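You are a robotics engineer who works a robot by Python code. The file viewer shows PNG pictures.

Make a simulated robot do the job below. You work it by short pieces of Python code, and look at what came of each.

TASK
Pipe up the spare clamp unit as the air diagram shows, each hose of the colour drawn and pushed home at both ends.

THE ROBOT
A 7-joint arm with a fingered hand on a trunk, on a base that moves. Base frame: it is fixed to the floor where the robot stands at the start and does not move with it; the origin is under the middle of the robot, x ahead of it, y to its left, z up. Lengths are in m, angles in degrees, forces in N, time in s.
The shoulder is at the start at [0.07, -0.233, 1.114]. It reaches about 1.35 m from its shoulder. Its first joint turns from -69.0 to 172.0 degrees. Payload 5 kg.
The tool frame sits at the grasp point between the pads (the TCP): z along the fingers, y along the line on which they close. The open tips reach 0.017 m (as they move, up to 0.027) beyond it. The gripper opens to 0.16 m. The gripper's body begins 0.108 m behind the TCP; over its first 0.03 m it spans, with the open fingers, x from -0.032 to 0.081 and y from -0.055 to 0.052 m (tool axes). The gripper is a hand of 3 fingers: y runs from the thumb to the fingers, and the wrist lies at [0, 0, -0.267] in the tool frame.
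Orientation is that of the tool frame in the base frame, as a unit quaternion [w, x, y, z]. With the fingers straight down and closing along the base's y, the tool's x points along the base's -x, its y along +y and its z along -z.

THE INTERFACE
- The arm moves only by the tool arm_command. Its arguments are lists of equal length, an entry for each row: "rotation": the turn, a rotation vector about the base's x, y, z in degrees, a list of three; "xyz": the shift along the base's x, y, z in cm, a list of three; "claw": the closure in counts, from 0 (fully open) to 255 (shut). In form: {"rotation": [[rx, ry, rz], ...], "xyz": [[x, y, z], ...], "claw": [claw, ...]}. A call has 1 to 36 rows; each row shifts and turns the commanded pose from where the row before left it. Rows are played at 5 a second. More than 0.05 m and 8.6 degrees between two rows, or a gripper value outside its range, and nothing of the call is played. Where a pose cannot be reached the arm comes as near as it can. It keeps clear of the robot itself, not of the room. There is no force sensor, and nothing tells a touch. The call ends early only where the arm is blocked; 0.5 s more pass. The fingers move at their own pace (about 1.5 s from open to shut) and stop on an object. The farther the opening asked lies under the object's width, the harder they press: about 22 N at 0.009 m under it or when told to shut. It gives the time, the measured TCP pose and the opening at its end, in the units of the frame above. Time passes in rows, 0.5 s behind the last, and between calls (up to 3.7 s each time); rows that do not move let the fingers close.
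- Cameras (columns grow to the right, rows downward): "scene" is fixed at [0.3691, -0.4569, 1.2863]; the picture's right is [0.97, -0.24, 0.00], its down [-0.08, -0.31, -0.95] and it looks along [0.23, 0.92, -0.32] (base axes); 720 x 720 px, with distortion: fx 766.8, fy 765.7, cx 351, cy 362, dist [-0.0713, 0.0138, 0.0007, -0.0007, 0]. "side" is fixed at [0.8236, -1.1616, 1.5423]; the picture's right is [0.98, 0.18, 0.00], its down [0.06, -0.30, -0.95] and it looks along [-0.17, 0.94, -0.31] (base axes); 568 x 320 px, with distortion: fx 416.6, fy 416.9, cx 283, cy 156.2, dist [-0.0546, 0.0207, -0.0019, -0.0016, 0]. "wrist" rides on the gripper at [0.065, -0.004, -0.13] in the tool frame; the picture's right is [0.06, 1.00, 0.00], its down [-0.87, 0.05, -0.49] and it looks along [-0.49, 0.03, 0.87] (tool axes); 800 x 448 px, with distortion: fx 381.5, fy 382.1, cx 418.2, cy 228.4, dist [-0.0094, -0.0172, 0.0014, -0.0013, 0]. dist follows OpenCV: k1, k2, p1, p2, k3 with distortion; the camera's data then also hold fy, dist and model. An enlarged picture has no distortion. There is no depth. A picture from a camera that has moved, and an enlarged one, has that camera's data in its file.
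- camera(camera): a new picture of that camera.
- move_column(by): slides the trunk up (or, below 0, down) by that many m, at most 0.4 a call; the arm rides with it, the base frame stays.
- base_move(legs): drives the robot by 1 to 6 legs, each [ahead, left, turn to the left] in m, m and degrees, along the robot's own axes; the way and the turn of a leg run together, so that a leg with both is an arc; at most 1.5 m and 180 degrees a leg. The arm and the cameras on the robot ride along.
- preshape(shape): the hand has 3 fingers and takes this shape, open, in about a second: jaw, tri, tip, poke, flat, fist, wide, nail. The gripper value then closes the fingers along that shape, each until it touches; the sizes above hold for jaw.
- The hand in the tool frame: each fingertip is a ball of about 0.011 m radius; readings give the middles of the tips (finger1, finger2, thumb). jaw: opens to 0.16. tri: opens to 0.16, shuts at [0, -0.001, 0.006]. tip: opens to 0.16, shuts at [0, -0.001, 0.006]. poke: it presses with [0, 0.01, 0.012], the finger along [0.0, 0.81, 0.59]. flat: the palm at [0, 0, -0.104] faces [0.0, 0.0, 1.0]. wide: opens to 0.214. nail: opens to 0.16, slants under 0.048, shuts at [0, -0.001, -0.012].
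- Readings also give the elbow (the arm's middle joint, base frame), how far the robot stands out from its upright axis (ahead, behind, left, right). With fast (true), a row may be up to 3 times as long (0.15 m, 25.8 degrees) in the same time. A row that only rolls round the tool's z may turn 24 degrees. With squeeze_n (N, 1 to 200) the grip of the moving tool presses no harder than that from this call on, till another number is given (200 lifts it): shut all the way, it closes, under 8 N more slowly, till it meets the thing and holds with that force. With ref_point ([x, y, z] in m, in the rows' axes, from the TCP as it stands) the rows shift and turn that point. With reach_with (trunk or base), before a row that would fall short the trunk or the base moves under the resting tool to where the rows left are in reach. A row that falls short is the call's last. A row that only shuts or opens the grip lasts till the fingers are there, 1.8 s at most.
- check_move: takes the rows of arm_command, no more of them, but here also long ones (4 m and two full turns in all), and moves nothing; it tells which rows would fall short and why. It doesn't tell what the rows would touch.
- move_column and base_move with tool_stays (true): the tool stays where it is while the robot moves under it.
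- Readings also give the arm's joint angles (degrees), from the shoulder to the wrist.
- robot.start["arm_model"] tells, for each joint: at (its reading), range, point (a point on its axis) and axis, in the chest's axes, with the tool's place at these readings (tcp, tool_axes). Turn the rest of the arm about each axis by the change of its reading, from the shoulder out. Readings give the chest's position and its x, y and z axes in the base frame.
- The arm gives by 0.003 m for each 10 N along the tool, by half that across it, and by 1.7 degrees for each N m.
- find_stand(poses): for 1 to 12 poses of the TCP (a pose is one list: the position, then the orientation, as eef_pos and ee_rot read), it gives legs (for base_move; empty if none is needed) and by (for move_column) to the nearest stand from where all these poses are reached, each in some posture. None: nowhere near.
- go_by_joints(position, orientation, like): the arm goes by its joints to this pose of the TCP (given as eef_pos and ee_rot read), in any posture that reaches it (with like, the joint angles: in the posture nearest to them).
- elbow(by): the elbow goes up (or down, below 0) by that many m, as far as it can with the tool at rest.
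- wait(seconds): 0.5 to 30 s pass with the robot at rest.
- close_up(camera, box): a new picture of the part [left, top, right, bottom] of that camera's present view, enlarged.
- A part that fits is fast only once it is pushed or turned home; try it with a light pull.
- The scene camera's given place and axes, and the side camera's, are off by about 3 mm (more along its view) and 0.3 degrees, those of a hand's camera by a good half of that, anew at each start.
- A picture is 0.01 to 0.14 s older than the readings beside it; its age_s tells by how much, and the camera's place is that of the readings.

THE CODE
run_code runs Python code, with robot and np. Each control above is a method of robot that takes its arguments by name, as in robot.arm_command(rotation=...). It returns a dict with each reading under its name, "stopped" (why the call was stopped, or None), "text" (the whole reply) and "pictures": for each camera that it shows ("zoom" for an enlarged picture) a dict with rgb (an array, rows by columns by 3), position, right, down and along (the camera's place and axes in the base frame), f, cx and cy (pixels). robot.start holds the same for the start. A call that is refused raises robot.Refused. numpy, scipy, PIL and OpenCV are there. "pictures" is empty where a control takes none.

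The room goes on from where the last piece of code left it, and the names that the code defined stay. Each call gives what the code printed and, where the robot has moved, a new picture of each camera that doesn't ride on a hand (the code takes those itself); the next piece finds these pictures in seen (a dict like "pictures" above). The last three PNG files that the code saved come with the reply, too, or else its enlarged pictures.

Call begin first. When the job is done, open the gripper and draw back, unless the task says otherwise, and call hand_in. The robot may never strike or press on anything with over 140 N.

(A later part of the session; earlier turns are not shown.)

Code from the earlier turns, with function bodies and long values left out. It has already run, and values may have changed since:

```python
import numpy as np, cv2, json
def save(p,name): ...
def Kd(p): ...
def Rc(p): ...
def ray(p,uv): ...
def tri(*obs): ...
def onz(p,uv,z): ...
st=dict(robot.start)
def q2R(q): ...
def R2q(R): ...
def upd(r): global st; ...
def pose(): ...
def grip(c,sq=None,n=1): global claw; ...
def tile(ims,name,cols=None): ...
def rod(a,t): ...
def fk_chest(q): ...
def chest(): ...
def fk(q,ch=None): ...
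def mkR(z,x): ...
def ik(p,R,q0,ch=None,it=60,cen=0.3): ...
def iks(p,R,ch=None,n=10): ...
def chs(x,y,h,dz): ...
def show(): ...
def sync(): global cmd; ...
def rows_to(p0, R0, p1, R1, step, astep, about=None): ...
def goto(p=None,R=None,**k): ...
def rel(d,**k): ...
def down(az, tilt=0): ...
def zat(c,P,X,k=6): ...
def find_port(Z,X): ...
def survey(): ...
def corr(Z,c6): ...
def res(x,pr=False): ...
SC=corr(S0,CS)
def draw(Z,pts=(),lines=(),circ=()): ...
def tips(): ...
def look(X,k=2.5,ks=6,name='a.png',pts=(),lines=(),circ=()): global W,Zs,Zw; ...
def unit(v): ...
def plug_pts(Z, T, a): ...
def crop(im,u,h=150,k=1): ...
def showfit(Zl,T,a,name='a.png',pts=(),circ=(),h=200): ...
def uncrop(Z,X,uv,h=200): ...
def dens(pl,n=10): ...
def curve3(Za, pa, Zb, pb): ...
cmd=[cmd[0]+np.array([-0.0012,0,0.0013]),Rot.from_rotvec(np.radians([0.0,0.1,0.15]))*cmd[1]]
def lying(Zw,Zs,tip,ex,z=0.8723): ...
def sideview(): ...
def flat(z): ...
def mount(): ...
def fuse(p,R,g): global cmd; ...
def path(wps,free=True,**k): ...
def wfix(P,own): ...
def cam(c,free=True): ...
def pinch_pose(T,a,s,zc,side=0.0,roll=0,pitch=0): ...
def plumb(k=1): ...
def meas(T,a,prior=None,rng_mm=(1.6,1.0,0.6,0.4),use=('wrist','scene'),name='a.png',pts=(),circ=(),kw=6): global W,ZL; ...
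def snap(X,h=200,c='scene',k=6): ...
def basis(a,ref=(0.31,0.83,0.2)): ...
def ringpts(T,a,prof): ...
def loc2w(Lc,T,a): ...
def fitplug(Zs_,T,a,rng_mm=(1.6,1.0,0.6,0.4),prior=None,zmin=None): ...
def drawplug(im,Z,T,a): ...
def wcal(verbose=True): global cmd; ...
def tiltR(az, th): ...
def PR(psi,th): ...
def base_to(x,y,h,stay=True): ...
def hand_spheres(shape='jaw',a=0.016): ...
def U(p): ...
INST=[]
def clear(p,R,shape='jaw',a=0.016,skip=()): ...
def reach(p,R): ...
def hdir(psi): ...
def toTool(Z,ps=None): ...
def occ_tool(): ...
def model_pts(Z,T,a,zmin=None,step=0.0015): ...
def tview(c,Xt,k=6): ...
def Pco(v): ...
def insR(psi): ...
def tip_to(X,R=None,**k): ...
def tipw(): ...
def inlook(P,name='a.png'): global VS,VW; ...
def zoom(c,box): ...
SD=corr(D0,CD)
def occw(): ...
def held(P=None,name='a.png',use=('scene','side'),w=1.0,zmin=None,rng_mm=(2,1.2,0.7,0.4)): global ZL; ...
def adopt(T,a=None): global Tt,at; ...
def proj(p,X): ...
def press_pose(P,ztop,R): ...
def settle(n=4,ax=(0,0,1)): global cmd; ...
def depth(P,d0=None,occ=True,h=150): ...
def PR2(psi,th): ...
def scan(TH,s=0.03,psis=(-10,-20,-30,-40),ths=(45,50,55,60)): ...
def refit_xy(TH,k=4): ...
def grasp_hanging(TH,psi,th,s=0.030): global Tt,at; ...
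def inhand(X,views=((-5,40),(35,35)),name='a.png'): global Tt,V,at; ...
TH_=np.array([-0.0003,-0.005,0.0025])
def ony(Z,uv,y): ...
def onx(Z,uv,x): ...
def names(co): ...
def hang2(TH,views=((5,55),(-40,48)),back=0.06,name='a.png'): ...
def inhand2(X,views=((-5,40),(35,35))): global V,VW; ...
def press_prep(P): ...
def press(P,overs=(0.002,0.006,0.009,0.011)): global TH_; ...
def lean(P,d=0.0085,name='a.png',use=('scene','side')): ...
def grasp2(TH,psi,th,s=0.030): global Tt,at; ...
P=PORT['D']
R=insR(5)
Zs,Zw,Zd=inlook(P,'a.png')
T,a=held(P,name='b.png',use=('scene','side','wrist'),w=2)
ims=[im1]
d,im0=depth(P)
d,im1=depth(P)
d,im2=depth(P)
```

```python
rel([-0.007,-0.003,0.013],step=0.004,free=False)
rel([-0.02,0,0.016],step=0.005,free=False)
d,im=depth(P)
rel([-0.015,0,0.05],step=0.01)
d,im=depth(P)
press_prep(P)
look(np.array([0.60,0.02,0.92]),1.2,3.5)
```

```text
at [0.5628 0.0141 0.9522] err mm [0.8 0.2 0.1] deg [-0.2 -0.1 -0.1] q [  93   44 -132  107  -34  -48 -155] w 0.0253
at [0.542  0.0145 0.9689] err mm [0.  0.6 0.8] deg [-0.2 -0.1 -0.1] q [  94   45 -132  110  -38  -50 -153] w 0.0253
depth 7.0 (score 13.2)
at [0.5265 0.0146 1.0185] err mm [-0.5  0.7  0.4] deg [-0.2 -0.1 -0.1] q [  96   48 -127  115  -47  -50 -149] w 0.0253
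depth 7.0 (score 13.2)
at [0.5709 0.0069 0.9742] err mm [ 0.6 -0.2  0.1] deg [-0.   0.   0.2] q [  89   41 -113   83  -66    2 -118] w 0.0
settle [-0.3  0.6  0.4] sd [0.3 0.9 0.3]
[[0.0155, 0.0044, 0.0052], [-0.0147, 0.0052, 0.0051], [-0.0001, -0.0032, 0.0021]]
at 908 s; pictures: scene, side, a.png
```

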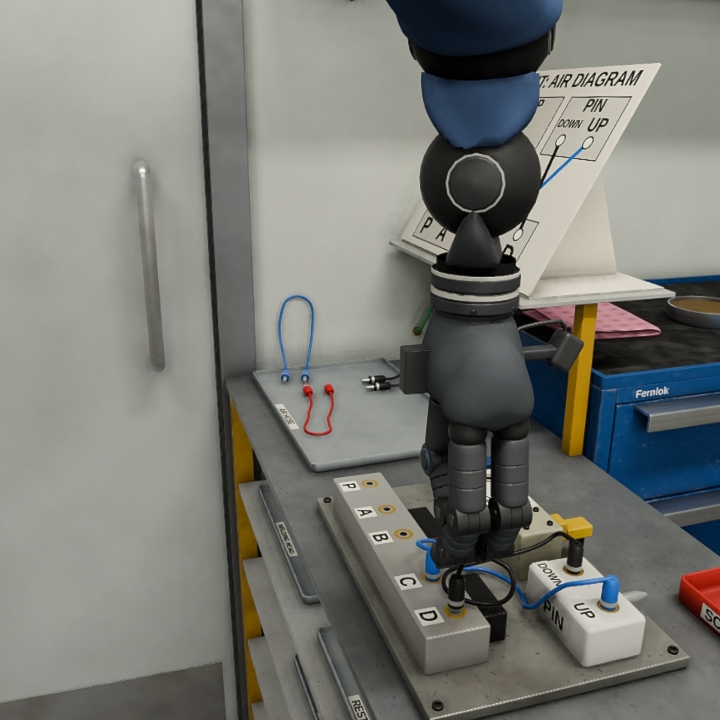

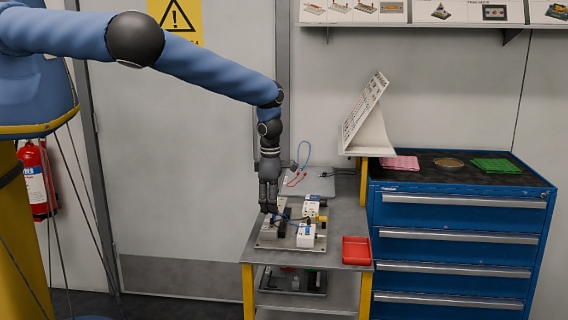

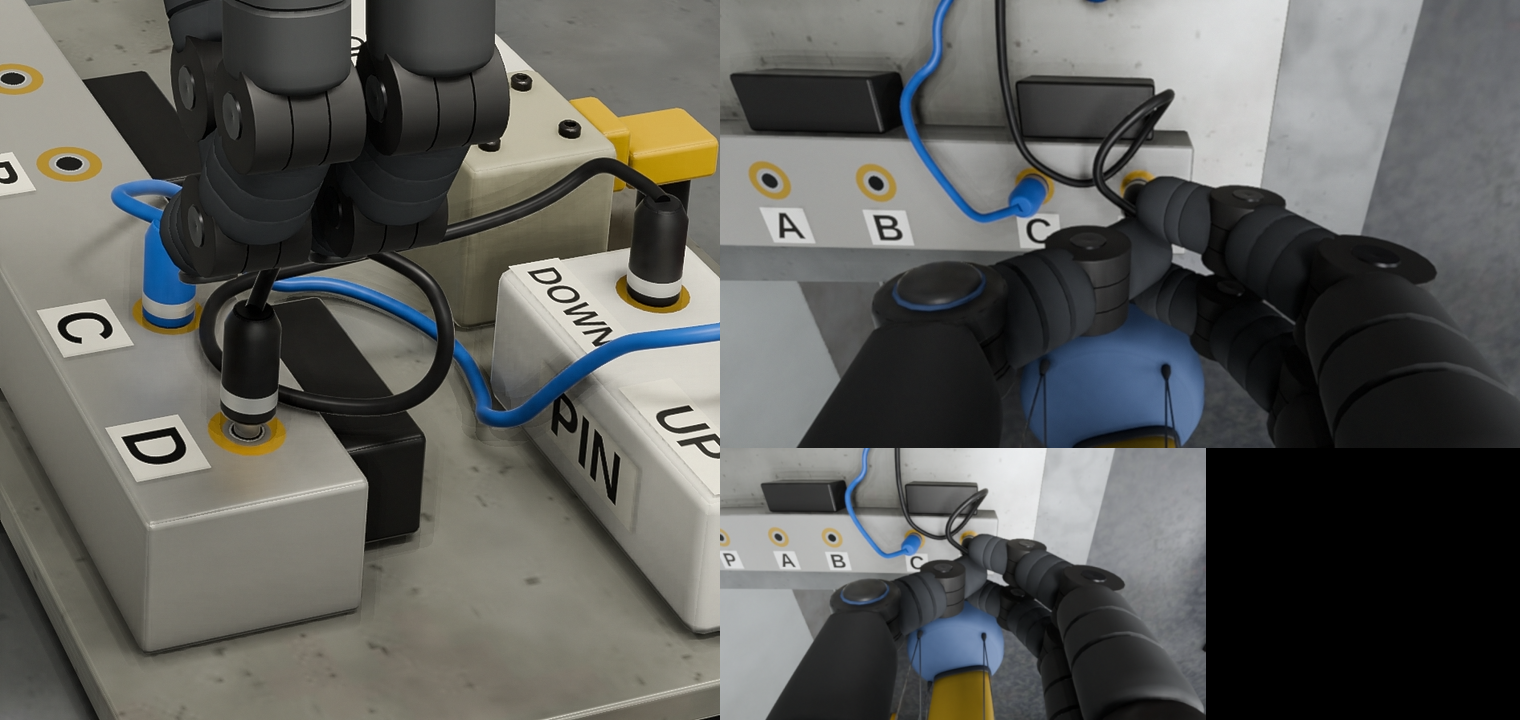

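```python
def press2(P,off=np.zeros(3),fold=True,overs=(0.0,0.003,0.006,0.009,0.011)):
    global TH_
    R=cmd[1]; z0=P[2]+0.0392-0.009; ims=[]
    t=st['fingertips'][2]; TH_=np.array([t[0],t[1],0.0025])
    if fold:
        goto(press_pose(P+off,z0+0.003,R),step=0.003,free=False,verbose=False)
        T,a,i_=lean(P,d=0.0075,name=None); ims.append(i_[0])
        goto(press_pose(P+off,z0+0.009,R),step=0.003,free=False,verbose=False)
    goto(press_pose(P+off,z0+0.004,R),step=0.003,free=False,verbose=False)
    for over in overs:
        goto(press_pose(P+off,z0-over,R),step=0.002,free=False)
        d,im=depth(P); ims.append(im)
        if d>0.0128:
            goto(press_pose(P+off,z0-over-0.0015,R),step=0.002,free=False); break
        T,a,i_=lean(P,d=d,name=None)
        if np.hypot(*a[:2])>0.075: print('LEANS'); break
    goto(press_pose(P+off,z0+0.04,R),step=0.005,free=False)
    d,im=depth(P); ims.append(im); tile(ims[-6:],'b.png'); return d
d=press2(P)
rel([0,0,0.04],step=0.01)
look(np.array([0.62,0.03,0.92]),1.2,3.0)
```

```text
lean [0.5 1.6] depth 7.6 top off [0.3 1. ]
at [0.5702 0.0078 0.9576] err mm [ 0.  -0.1  3.5] deg [ 0.  -0.1  0. ] q [  88   40 -113   82  -65    2 -118] w 0.0
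depth 7.6 (score 13.4)
lean [1.1 0.7] depth 8.0 top off [0.8 0.5]
at [0.5711 0.0089 0.9565] err mm [0.9 1.  5.4] deg [ 0.  -0.1  0. ] q [  88   40 -113   82  -65    2 -118] w 0.0
depth 8.8 (score 13.4)
lean [1.4 1.2] depth 9.3 top off [0.9 0.7]
at [0.571  0.0091 0.9521] err mm [0.8 1.2 4. ] deg [ 0.  -0.1  0. ] q [  88   40 -113   82  -65    2 -118] w 0.0
depth 12.4 (score 13.4)
lean [1.6 0.8] depth 12.9 top off [1.  0.5]
at [0.5705 0.009  0.9506] err mm [0.3 1.1 5.5] deg [ 0.  -0.1  0. ] q [  88   40 -113   81  -65    2 -118] w 0.0
depth 13.5 (score 13.7)
at [0.5706 0.0094 0.9504] err mm [0.4 1.5 6.8] deg [ 0.  -0.1  0. ] q [  88   40 -113   81  -65    2 -118] w 0.0
at [0.5703 0.0088 0.9948] err mm [0.1 0.9 0.7] deg [-0.1 -0.1  0. ] q [  90   42 -112   84  -68    2 -117] w 0.0
depth 13.5 (score 14.2)
at [0.5699 0.0084 1.034 ] err mm [-0.3  0.5 -0.1] deg [-0.1 -0.1  0. ] q [  93   42 -111   86  -71    3 -117] w 0.0
at 924 s; pictures: scene, side, b.png, a.png
```

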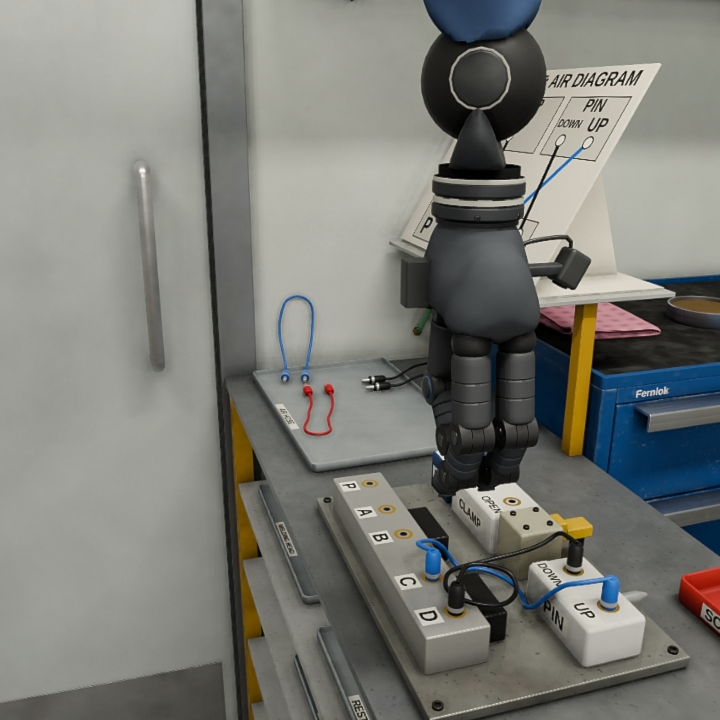

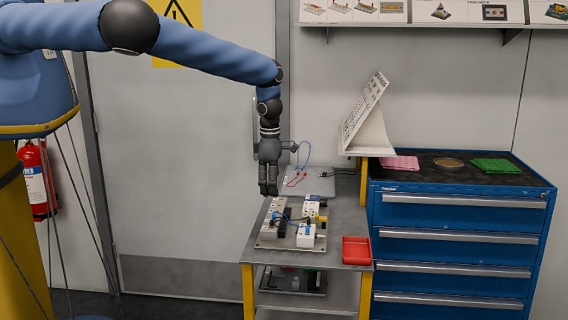

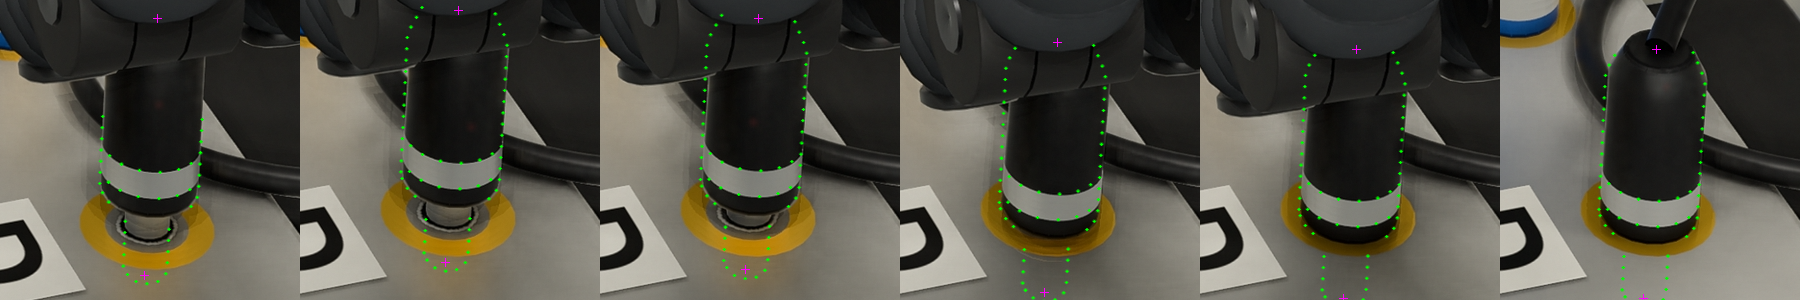

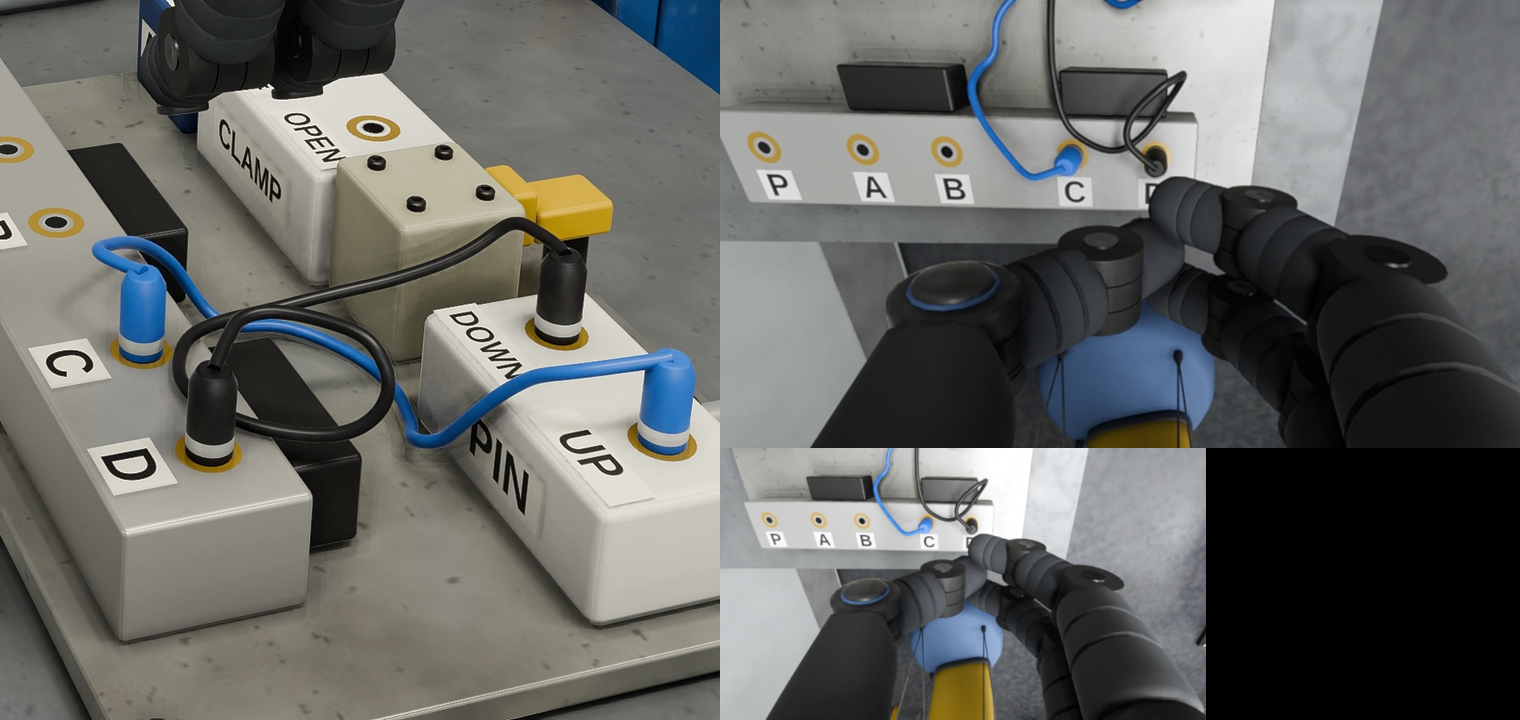

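```python
INST.append('D')
goto([0.56,0.15,1.06],down(-30),step=0.02,astep=5)
base_to(-0.2,0.22,20)
grip(120)
goto([0.60,0.42,1.02],down(-110),step=0.025,astep=6)
goto([0.64,0.58,0.96],down(-130),step=0.02,astep=5); settle(2)
look(np.array([0.72,0.62,0.88]),1.6,6)
```

```text
at [0.56   0.1493 1.0599] err mm [ 0.  -0.7 -0.1] deg [-0.1  0.3 -0. ] q [  96   30 -113   82  -71    8  -78] w 0.0
base [-0.2014, 0.2202, 19.8] tool err [ 0.9 -1.7  0.1] q [  97.   51. -114.  110.  -71.   -2.  -72.] elbow [0.4443, -0.2336, 1.5661]
at [0.5975 0.4211 1.0205] err mm [-2.5  1.1  0.5] deg [-0.1  0.5 -0.4] q [  91   23 -110   87  -71    2   14] w 0.0845
at [0.6387 0.5796 0.9594] err mm [-1.3 -0.4 -0.6] deg [-0.   0.1  0.1] q [  84    4 -108   57  -71    4   24] w 0.0845
settle [-0.9 -0.9 -0.4] sd [0.1 0.7 0.3]
at 940 s; pictures: scene, side, a.png
```

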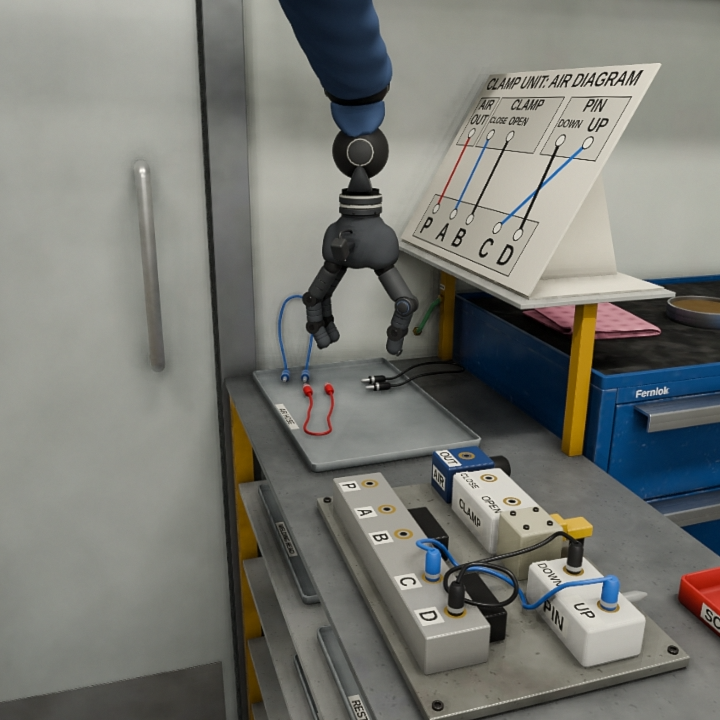

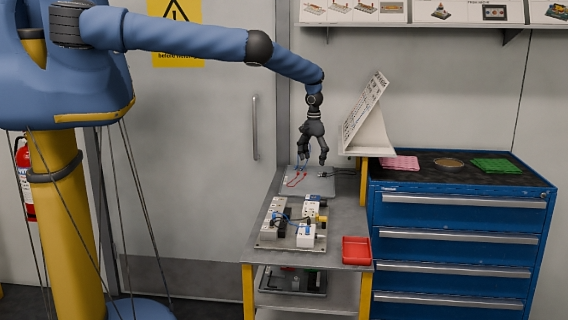

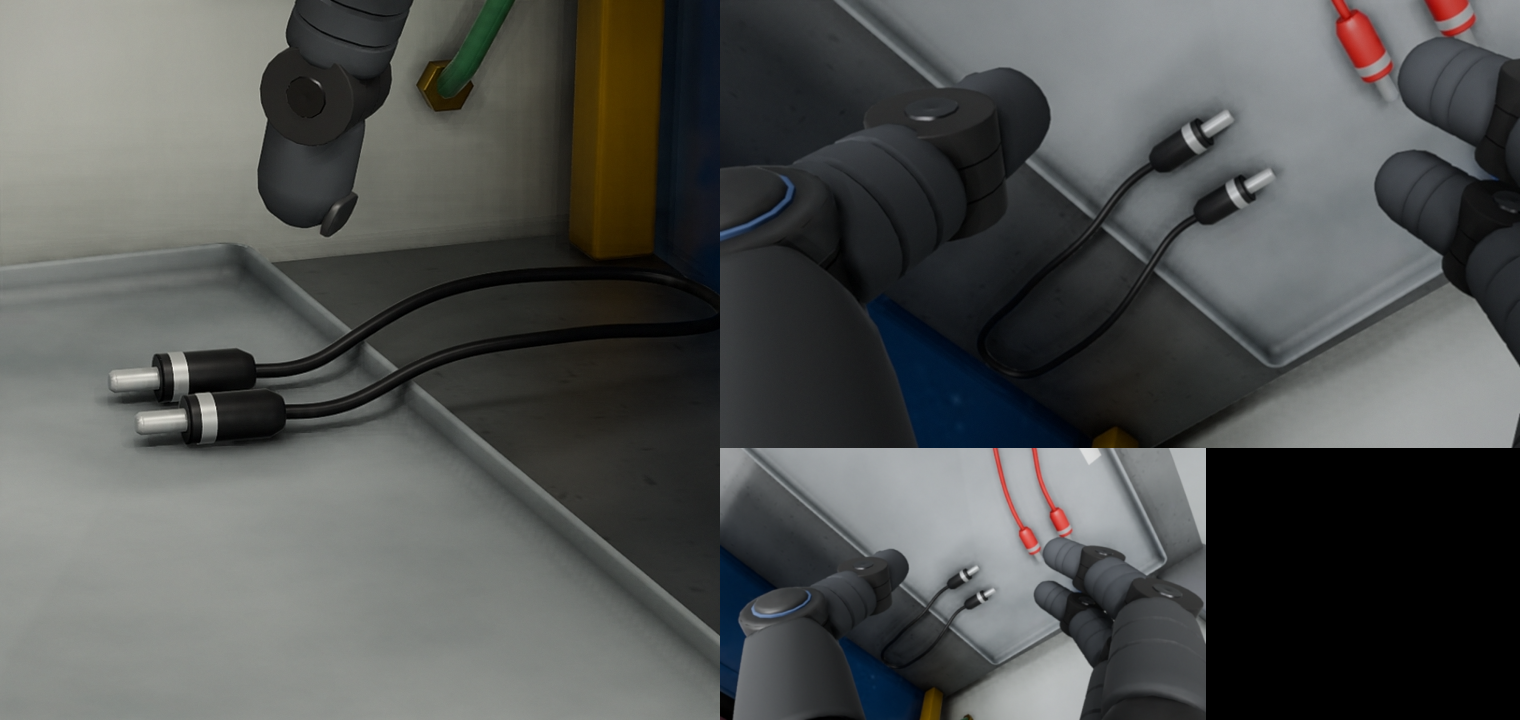

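```python
ps=np.array([(287,411),(320,410),(350,402),(380,388),(410,371),(440,357),(480,346),(540,337),(600,331),(660,328)],float)
pw=np.array([(1150,165),(1130,183),(1113,203),(1100,222),(1083,240),(1060,260),(1030,283),(1000,313)],float)-[720,0]
Cv=curve3(Zw,pw,Zs,ps); print(np.round(Cv[::2],4))
ps=np.array([(256,371),(290,368),(320,357),(350,340),(380,320),(420,298),(480,280),(560,273)],float)
pw=np.array([(1196,217),(1175,233),(1160,255),(1145,277),(1125,305),(1100,330),(1065,355)],float)-[720,0]
Cw=curve3(Zw,pw,Zs,ps); print(np.round(Cw[::2],4))
print('rim',onz(Zw,(1100-720,222),0.878),onz(Zw,(1270-720,360),0.878),onz(Zs,(410,385),0.878),onz(Zs,(240,245),0.878))
print('shelf corners', [tri((SC,a_),(SD,b_)) for a_,b_ in (((390,243),(339,148)),((530,303),(338,155)))])
```

```text
[[0.6962 0.6081 0.8722 0.072 ]
 [0.7028 0.6092 0.8712 0.156 ]
 [0.7092 0.6102 0.8713 0.1252]
 [0.7153 0.6113 0.8723 0.0031]
 [0.7212 0.6128 0.8738 0.1914]
 [0.7266 0.6146 0.8754 0.0081]
 [0.7322 0.6159 0.8775 0.2047]
 [0.7374 0.6165 0.8794 0.0949]
 [0.7433 0.6169 0.881  0.0334]
 [0.7496 0.6174 0.8819 0.0553]
 [0.756  0.6178 0.8825 0.1665]
 [0.7631 0.6183 0.8827 0.0132]
 [0.7704 0.6188 0.8827 0.1104]
 [0.7779 0.6196 0.8826 0.1343]
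 [0.7857 0.6208 0.8822 0.0631]
 [0.7939 0.6229 0.8815 0.1353]]
[[0.6971 0.6404 0.8718 0.1192]
 [0.7039 0.6403 0.8715 0.0499]
 [0.7107 0.6418 0.8721 0.0656]
 [0.7168 0.6441 0.8731 0.155 ]
 [0.7231 0.6463 0.875  0.0754]
 [0.7286 0.648  0.8773 0.1851]
 [0.7345 0.6496 0.8799 0.0125]
 [0.7406 0.6514 0.8822 0.22  ]
 [0.7466 0.6531 0.8839 0.0806]
 [0.7533 0.6545 0.8853 0.0315]
 [0.7603 0.6557 0.8863 0.106 ]
 [0.7682 0.6568 0.8866 0.103 ]
 [0.7763 0.6578 0.8865 0.1506]
 [0.7845 0.6585 0.8861 0.0413]]
rim [0.7288 0.6149 0.878 ] [0.7166 0.7265 0.878 ] [0.7281 0.6042 0.878 ] [0.7173 0.7255 0.878 ]
shelf corners [(array([0.7305, 0.6728, 1.0351]), array([0.0495, 0.0495])), (array([0.7593, 0.2928, 1.0763]), array([0.0016, 0.0016]))]
at 940 s; pictures: none, as the robot has not moved
```

```python
print('far corner',onz(SC,(390,243),1.076))
Zq=zoom('scene',[370,200,570,400]); save(Zq['rgb'],'a.png')
def shelfclear(p,R,shape='nail',a=0.02):
    c,r=hand_spheres(shape,a)
    c=np.vstack([c,[[-0.04,0,-0.122],[-0.04,0,-0.152],[0,0,-0.33]]]); r=np.r_[r,0.014,0.014,0.05]
    X=p+R.apply(c); xe=0.759-0.043*(X[:,1]-0.293)
    d=np.hypot(np.maximum(xe-X[:,0],0),np.maximum(np.maximum(1.062-X[:,2],0),np.maximum(X[:,2]-1.10,0)*0.5))-r
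    return round(d.min()*1000,1), round((0.745-X[:,1]-r).min()*1000,1)
for t in (20,25,30,35):
    R=down(-176,-t); G=np.array([0.765,0.6184,0.874])
    print(t,[shelfclear(G-R.apply([0,0,b]),R) for b in (0,0.02,0.05,0.1)],reach(G,R))
```

```text
far corner [0.7212 0.7086 1.076 ]
20 [(np.float64(13.2), np.float64(43.0)), (np.float64(-1.2), np.float64(43.5)), (np.float64(-6.4), np.float64(44.2)), (np.float64(4.4), np.float64(45.4))] True
25 [(np.float64(20.3), np.float64(43.3)), (np.float64(8.4), np.float64(43.9)), (np.float64(8.4), np.float64(44.8)), (np.float64(23.6), np.float64(46.2))] True
30 [(np.float64(28.2), np.float64(43.6)), (np.float64(22.7), np.float64(44.3)), (np.float64(22.7), np.float64(45.3)), (np.float64(42.4), np.float64(47.1))] True
35 [(np.float64(39.2), np.float64(43.9)), (np.float64(37.9), np.float64(44.7)), (np.float64(37.9), np.float64(45.9)), (np.float64(60.6), np.float64(47.9))] True
at 940 s; pictures: scene, side, a.png
```

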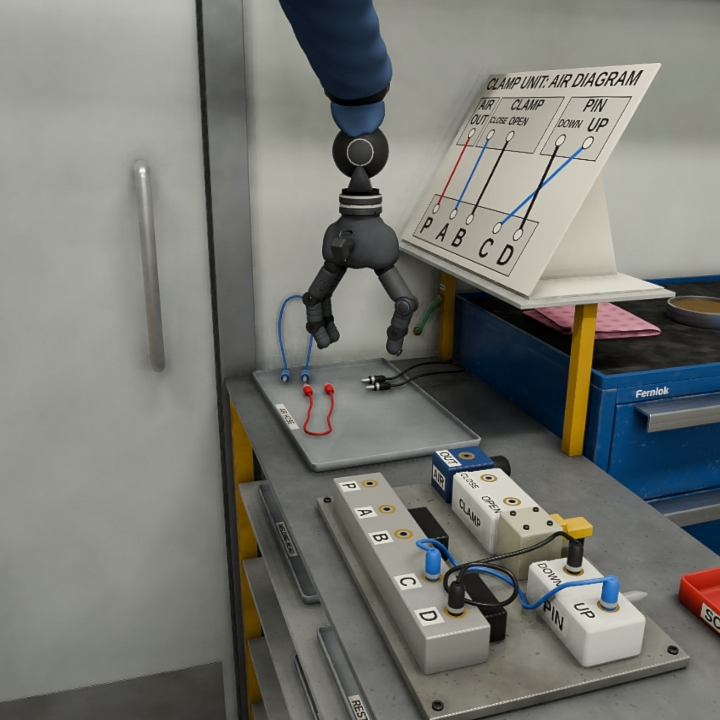

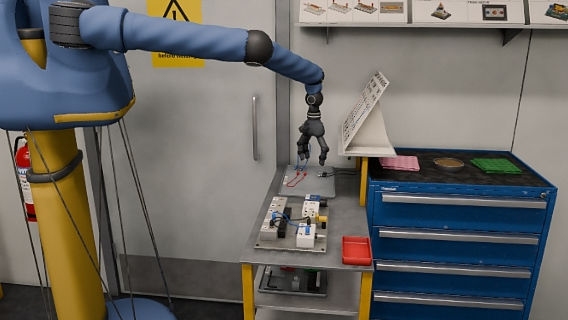

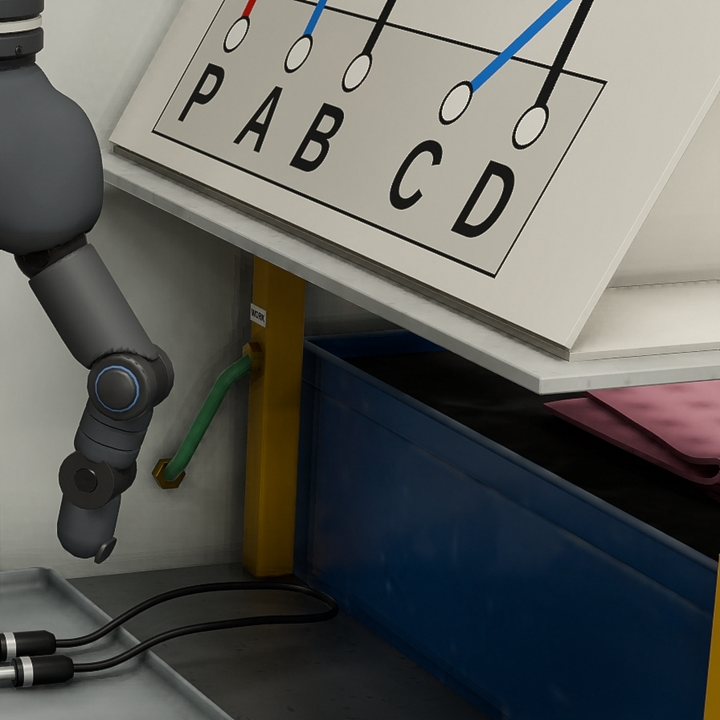

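```python
Zr=zoom('side',[305,128,400,182]); save(cv2.resize(Zr['rgb'],None,fx=2,fy=2,interpolation=cv2.INTER_CUBIC),'a.png')
```

```text
at 940 s; pictures: a.png
```

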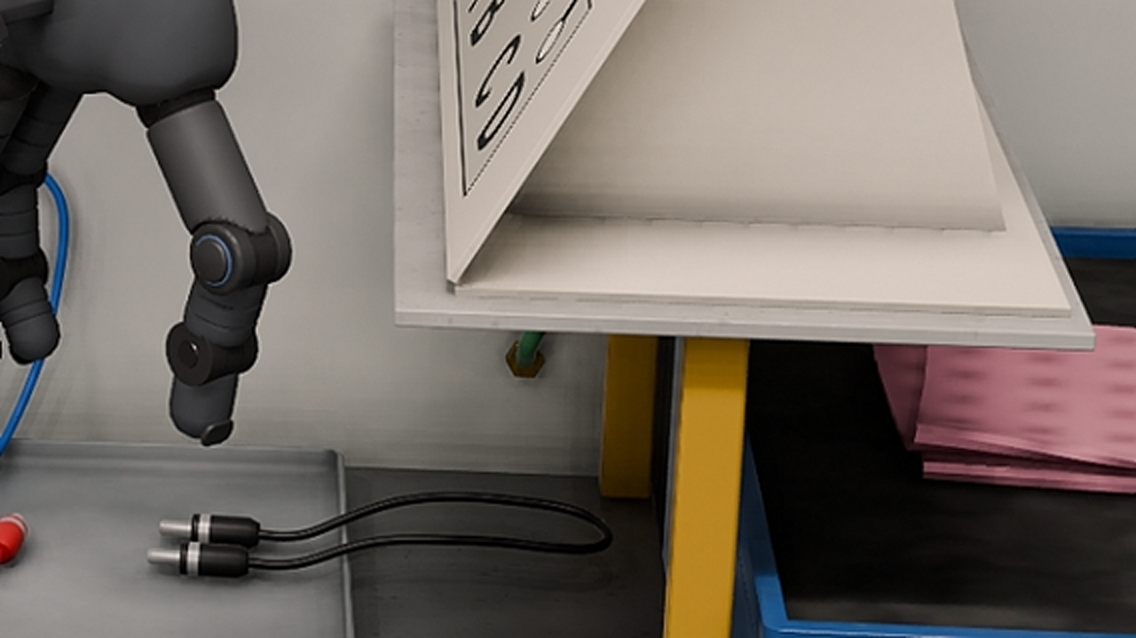

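```python
K,e=tri((Zq,(540,378)),(Zr,(395/2,310/2))); print(K,e)
K2,e=tri((Zq,(540,394)),(Zr,(395/2,324/2))); print(K2,e)
F=onz(Zq,(105,170),K[2]); F2=onz(Zr,(394/2,10),K[2]); print(F,F2)
```

```text
[0.7587 0.314  1.0707] [0.0001 0.0001]
[0.7589 0.3137 1.0658] [0.0002 0.0002]
[0.736  0.7055 1.0707] [0.7381 0.6779 1.0707]
at 940 s; pictures: none, as the robot has not moved
```

```python
def shelfclear(p,R,shape='nail',a=0.02):
    c,r=hand_spheres(shape,a)
    c=np.vstack([c,[[-0.04,0,-0.122],[-0.04,0,-0.152],[0,0,-0.33]]]); r=np.r_[r,0.014,0.014,0.05]
    X=p+R.apply(c); xe=0.7587-0.057*(X[:,1]-0.314)
    d=np.hypot(np.maximum(xe-X[:,0],0),np.maximum(np.maximum(1.065-X[:,2],0),np.maximum(X[:,2]-1.09,0)*0.4))-r
    return round(float(d.min())*1000,1), round(float((0.745-X[:,1]-r).min())*1000,1)
R=down(-176,-28); G=np.array([0.767,0.6186,0.874])
w=[np.array([0.66,0.58,0.95]),G+[-0.06,0,0.045],G+[-0.012,0,0.024],G]
print([shelfclear(p,R) for p in w])
goto([0.62,0.55,0.96],step=0.015)
upd(robot.preshape(shape='nail')); grip(229)
goto(w[0],R,step=0.015,astep=4)
goto(w[1],R,step=0.01); goto(w[2],R,step=0.008); settle(2)
print(st['fingertips'],st['elbow'])
look(G+[0,0,0.008],2.5,5,pts=[G+[0,0,0.0087],w[2]])
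```

```text
[(91.5, 81.9), (45.6, 43.3), (12.5, 43.3), (25.4, 43.3)]
at [0.6206 0.5492 0.9597] err mm [ 0.6 -0.8 -0.3] deg [ 0.1 -0.1  0. ] q [  84    9 -106   65  -71    1   27] w 0.0845
at [0.66   0.5805 0.9503] err mm [0.  0.5 0.3] deg [0.1 0.3 0.3] q [  79    9 -104   74  -67  -34   79] w 0.0167
at [0.7066 0.6196 0.9208] err mm [-0.4  1.   1.8] deg [-0.1 -0.  -0.4] q [  77    4 -104   59  -62  -31   70] w 0.0167
at [0.7561 0.6191 0.8992] err mm [1.1 0.5 1.2] deg [-0.1 -0.  -0.4] q [  76    1 -105   49  -57  -27   62] w 0.0167
settle [ 0.5 -0.2 -0.3] sd [0.2 0.6 0.9]
[[0.0153, 0.0196, -0.0123], [-0.0147, 0.0185, -0.0124], [0.0004, -0.0196, -0.0131]] [0.4465, 0.2301, 1.3823]
at 953 s; pictures: scene, side, a.png
```

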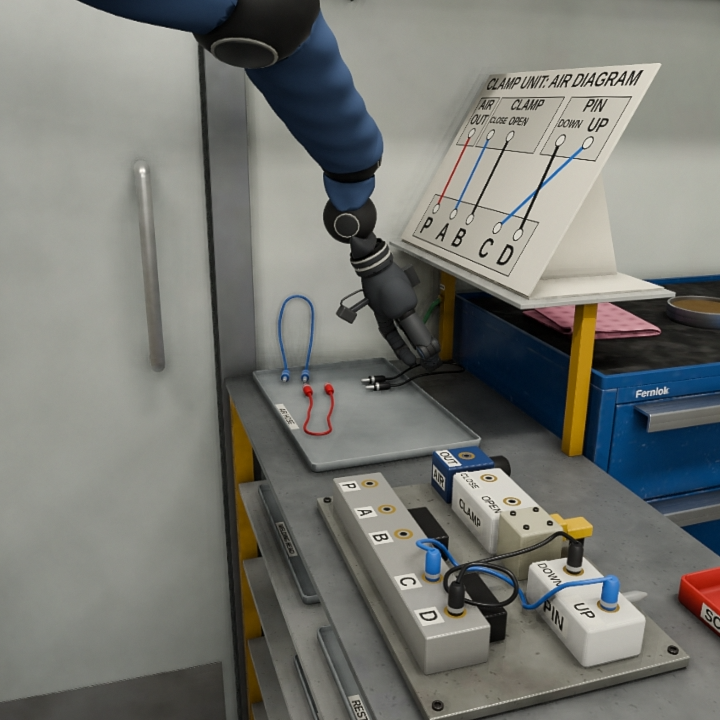

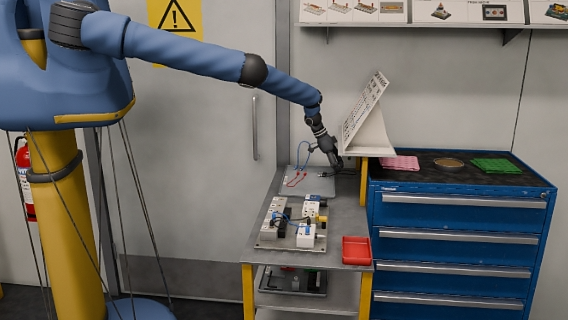

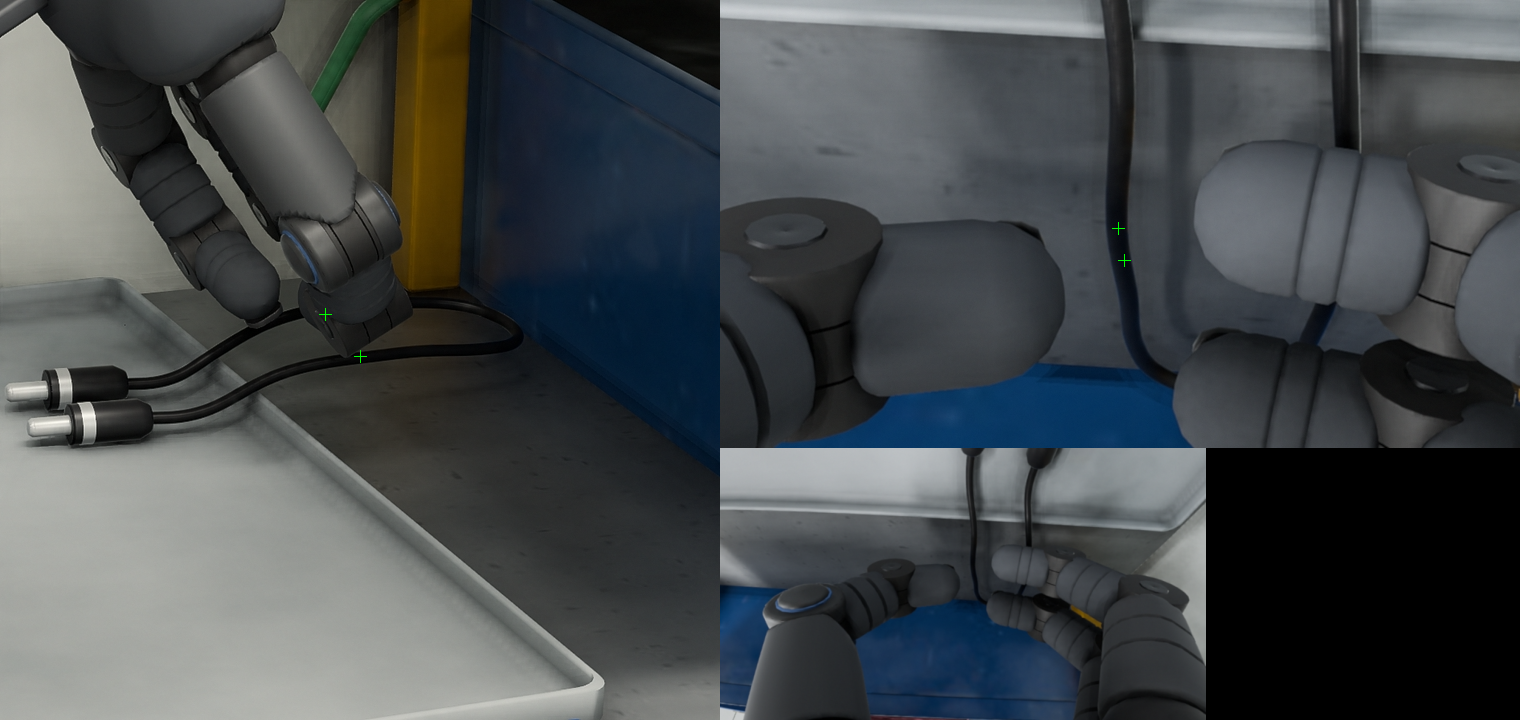

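```python
goto(G+[0,0,0.0005],step=0.005,free=False)
print(st['fingertips'])
look(G+[0,0,0.008],2.5,6,pts=[G+[0,0,0.0087]])
```

```text
at [0.7654 0.6202 0.8755] err mm [-1.6  1.6  1. ] deg [0.1 0.1 0.1] q [  74    0 -106   44  -54  -25   59] w 0.0163
[[0.0153, 0.0196, -0.0123], [-0.0147, 0.0185, -0.0124], [0.0004, -0.0196, -0.0131]]
at 954 s; pictures: scene, side, a.png
```

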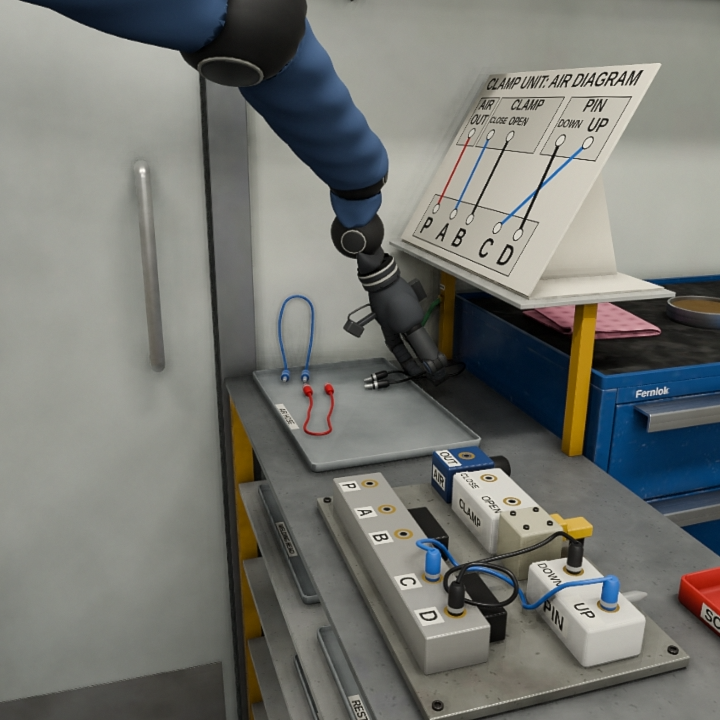

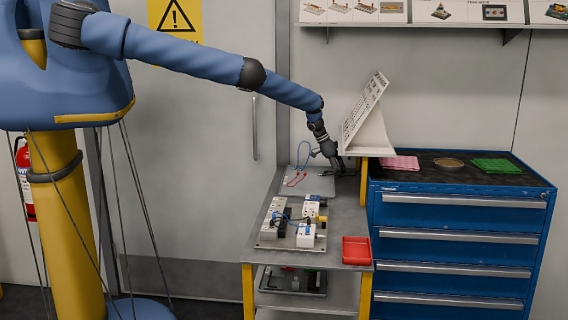

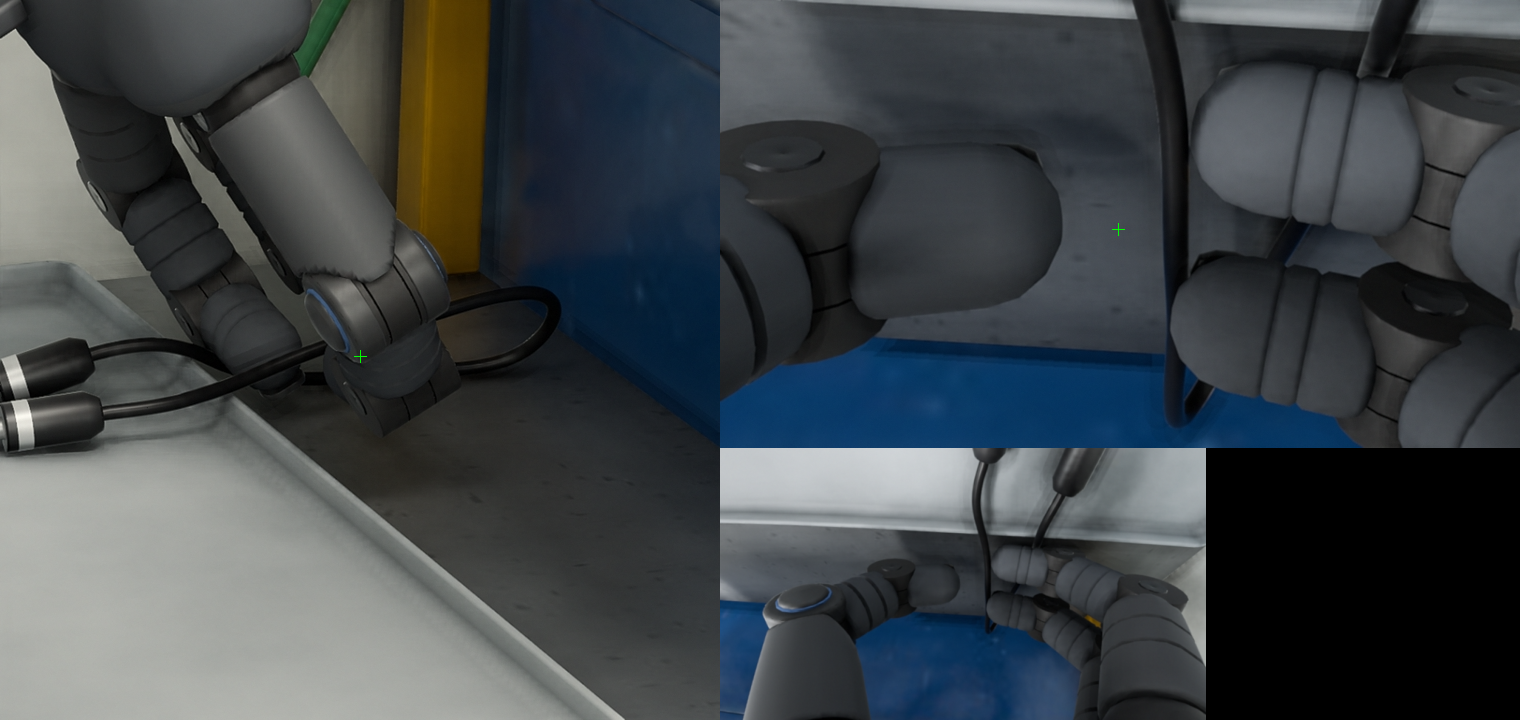

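```python
grip(255,sq=3,n=3); print(st['fingertips'])
goto(G+[-0.012,0,0.018],step=0.004,free=False)
goto(G+[-0.05,-0.005,0.04],step=0.007); print(st['fingertips'])
look(cmd[0]+[0,0,-0.005],1.5,5)
```

```text
[[0.015, 0.0067, -0.0115], [-0.0148, 0.0065, -0.0121], [0.0003, -0.0109, -0.0114]]
at [0.755  0.6188 0.893 ] err mm [0.  0.2 1. ] deg [ 0.1 -0.3  0.1] q [  75    1 -104   49  -56  -27   62] w 0.0
at [0.7165 0.6153 0.9154] err mm [-0.5  1.7  1.4] deg [ 0.1 -0.3  0.1] q [  77    4 -103   59  -61  -31   68] w 0.0
[[0.015, 0.0067, -0.0115], [-0.0148, 0.0065, -0.0121], [-0.0014, -0.0098, -0.013]]
at 960 s; pictures: scene, side, a.png
```

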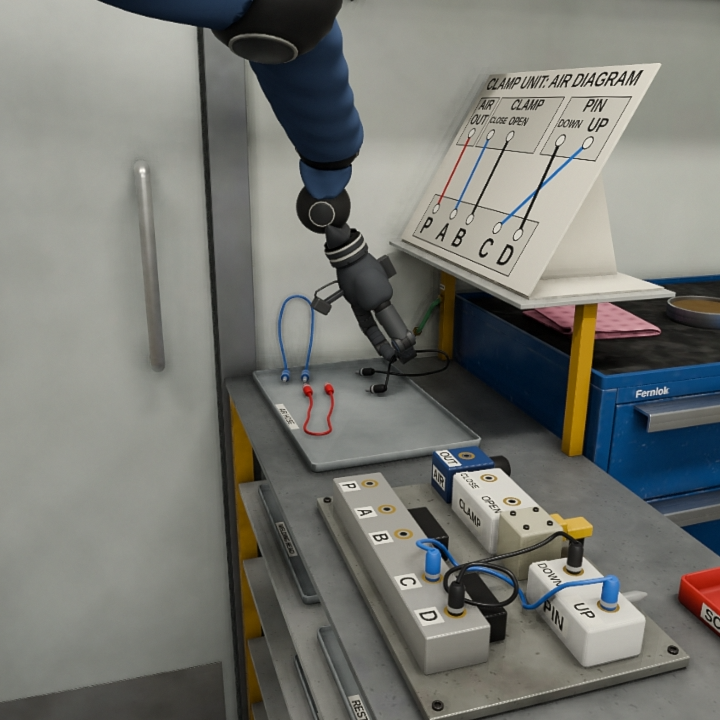

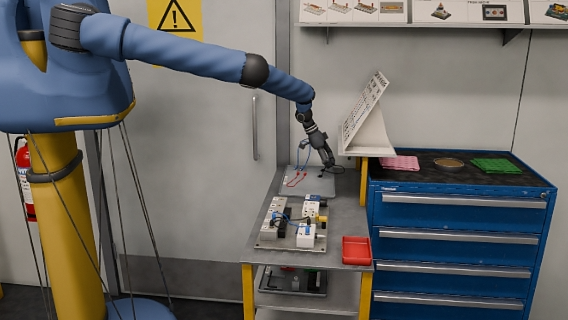

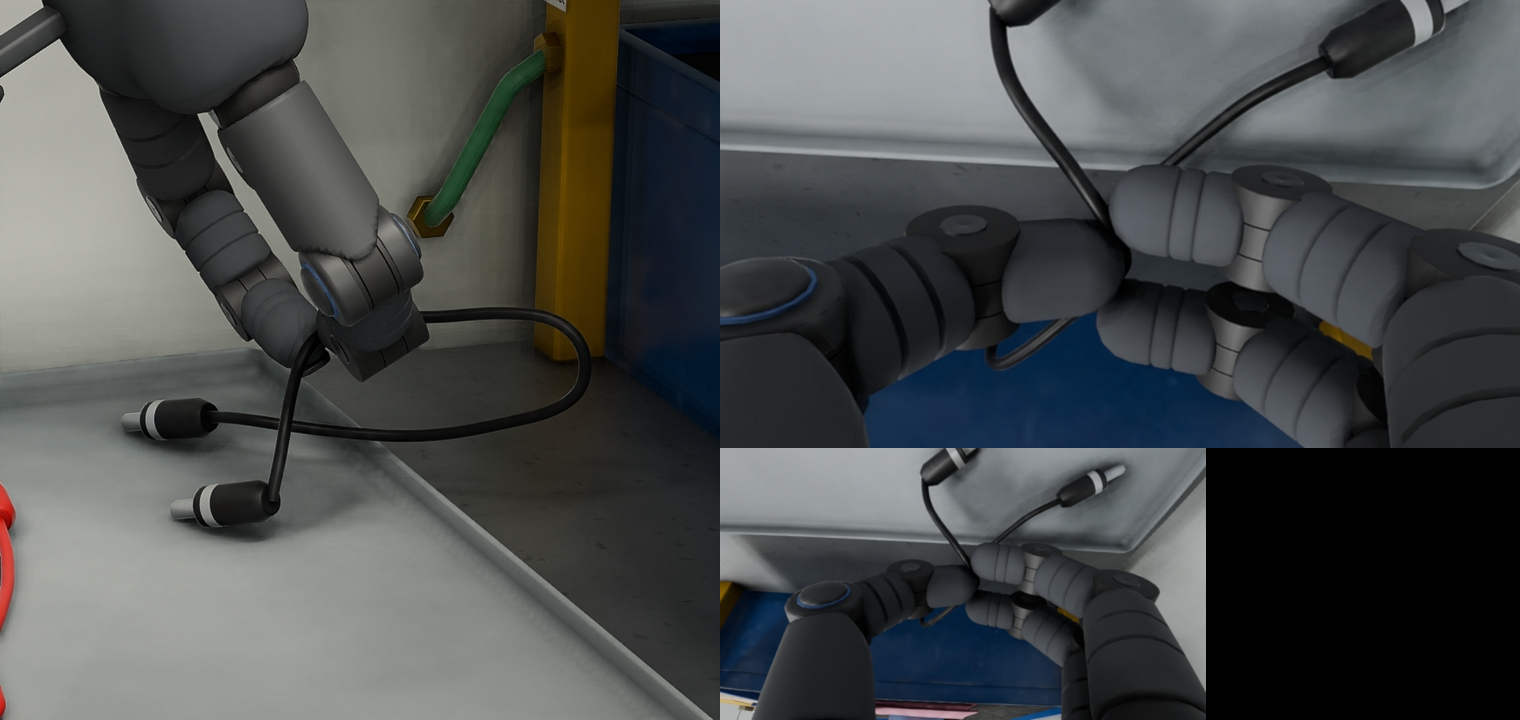

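```python
path([([0.68,0.57,0.97],None),([0.665,0.48,1.05],None),([0.65,0.40,1.13],down(-160,-15))],step=0.012,astep=3)
print(st['fingertips'])
path([([0.60,0.38,1.135],down(-100)),([0.48,0.35,1.135],down(-45)),([0.41,0.21,1.135],down(0))],step=0.012,astep=5)
upd(robot.wait(seconds=1)); settle(1)
look(cmd[0]-[0,0,0.12],1.0,2.2)
```

```text
at [0.6505 0.3997 1.1295] err mm [ 0.5 -0.3 -0.5] deg [-0.2 -0.1 -0. ] q [  98   30 -106   98  -71   -9   67] w 0.0
[[0.015, 0.0067, -0.0115], [-0.0148, 0.0065, -0.0121], [-0.0014, -0.0098, -0.013]]
at [0.4091 0.2109 1.1348] err mm [-0.9  0.9 -0.2] deg [ 0.1  0.1 -0.1] q [ 113   42 -124  131  -66    1  -76] w 0.0
settle [ 0.6 -0.4 -0.2] sd [1.5 0.5 0.4]
at 976 s; pictures: scene, side, a.png
```

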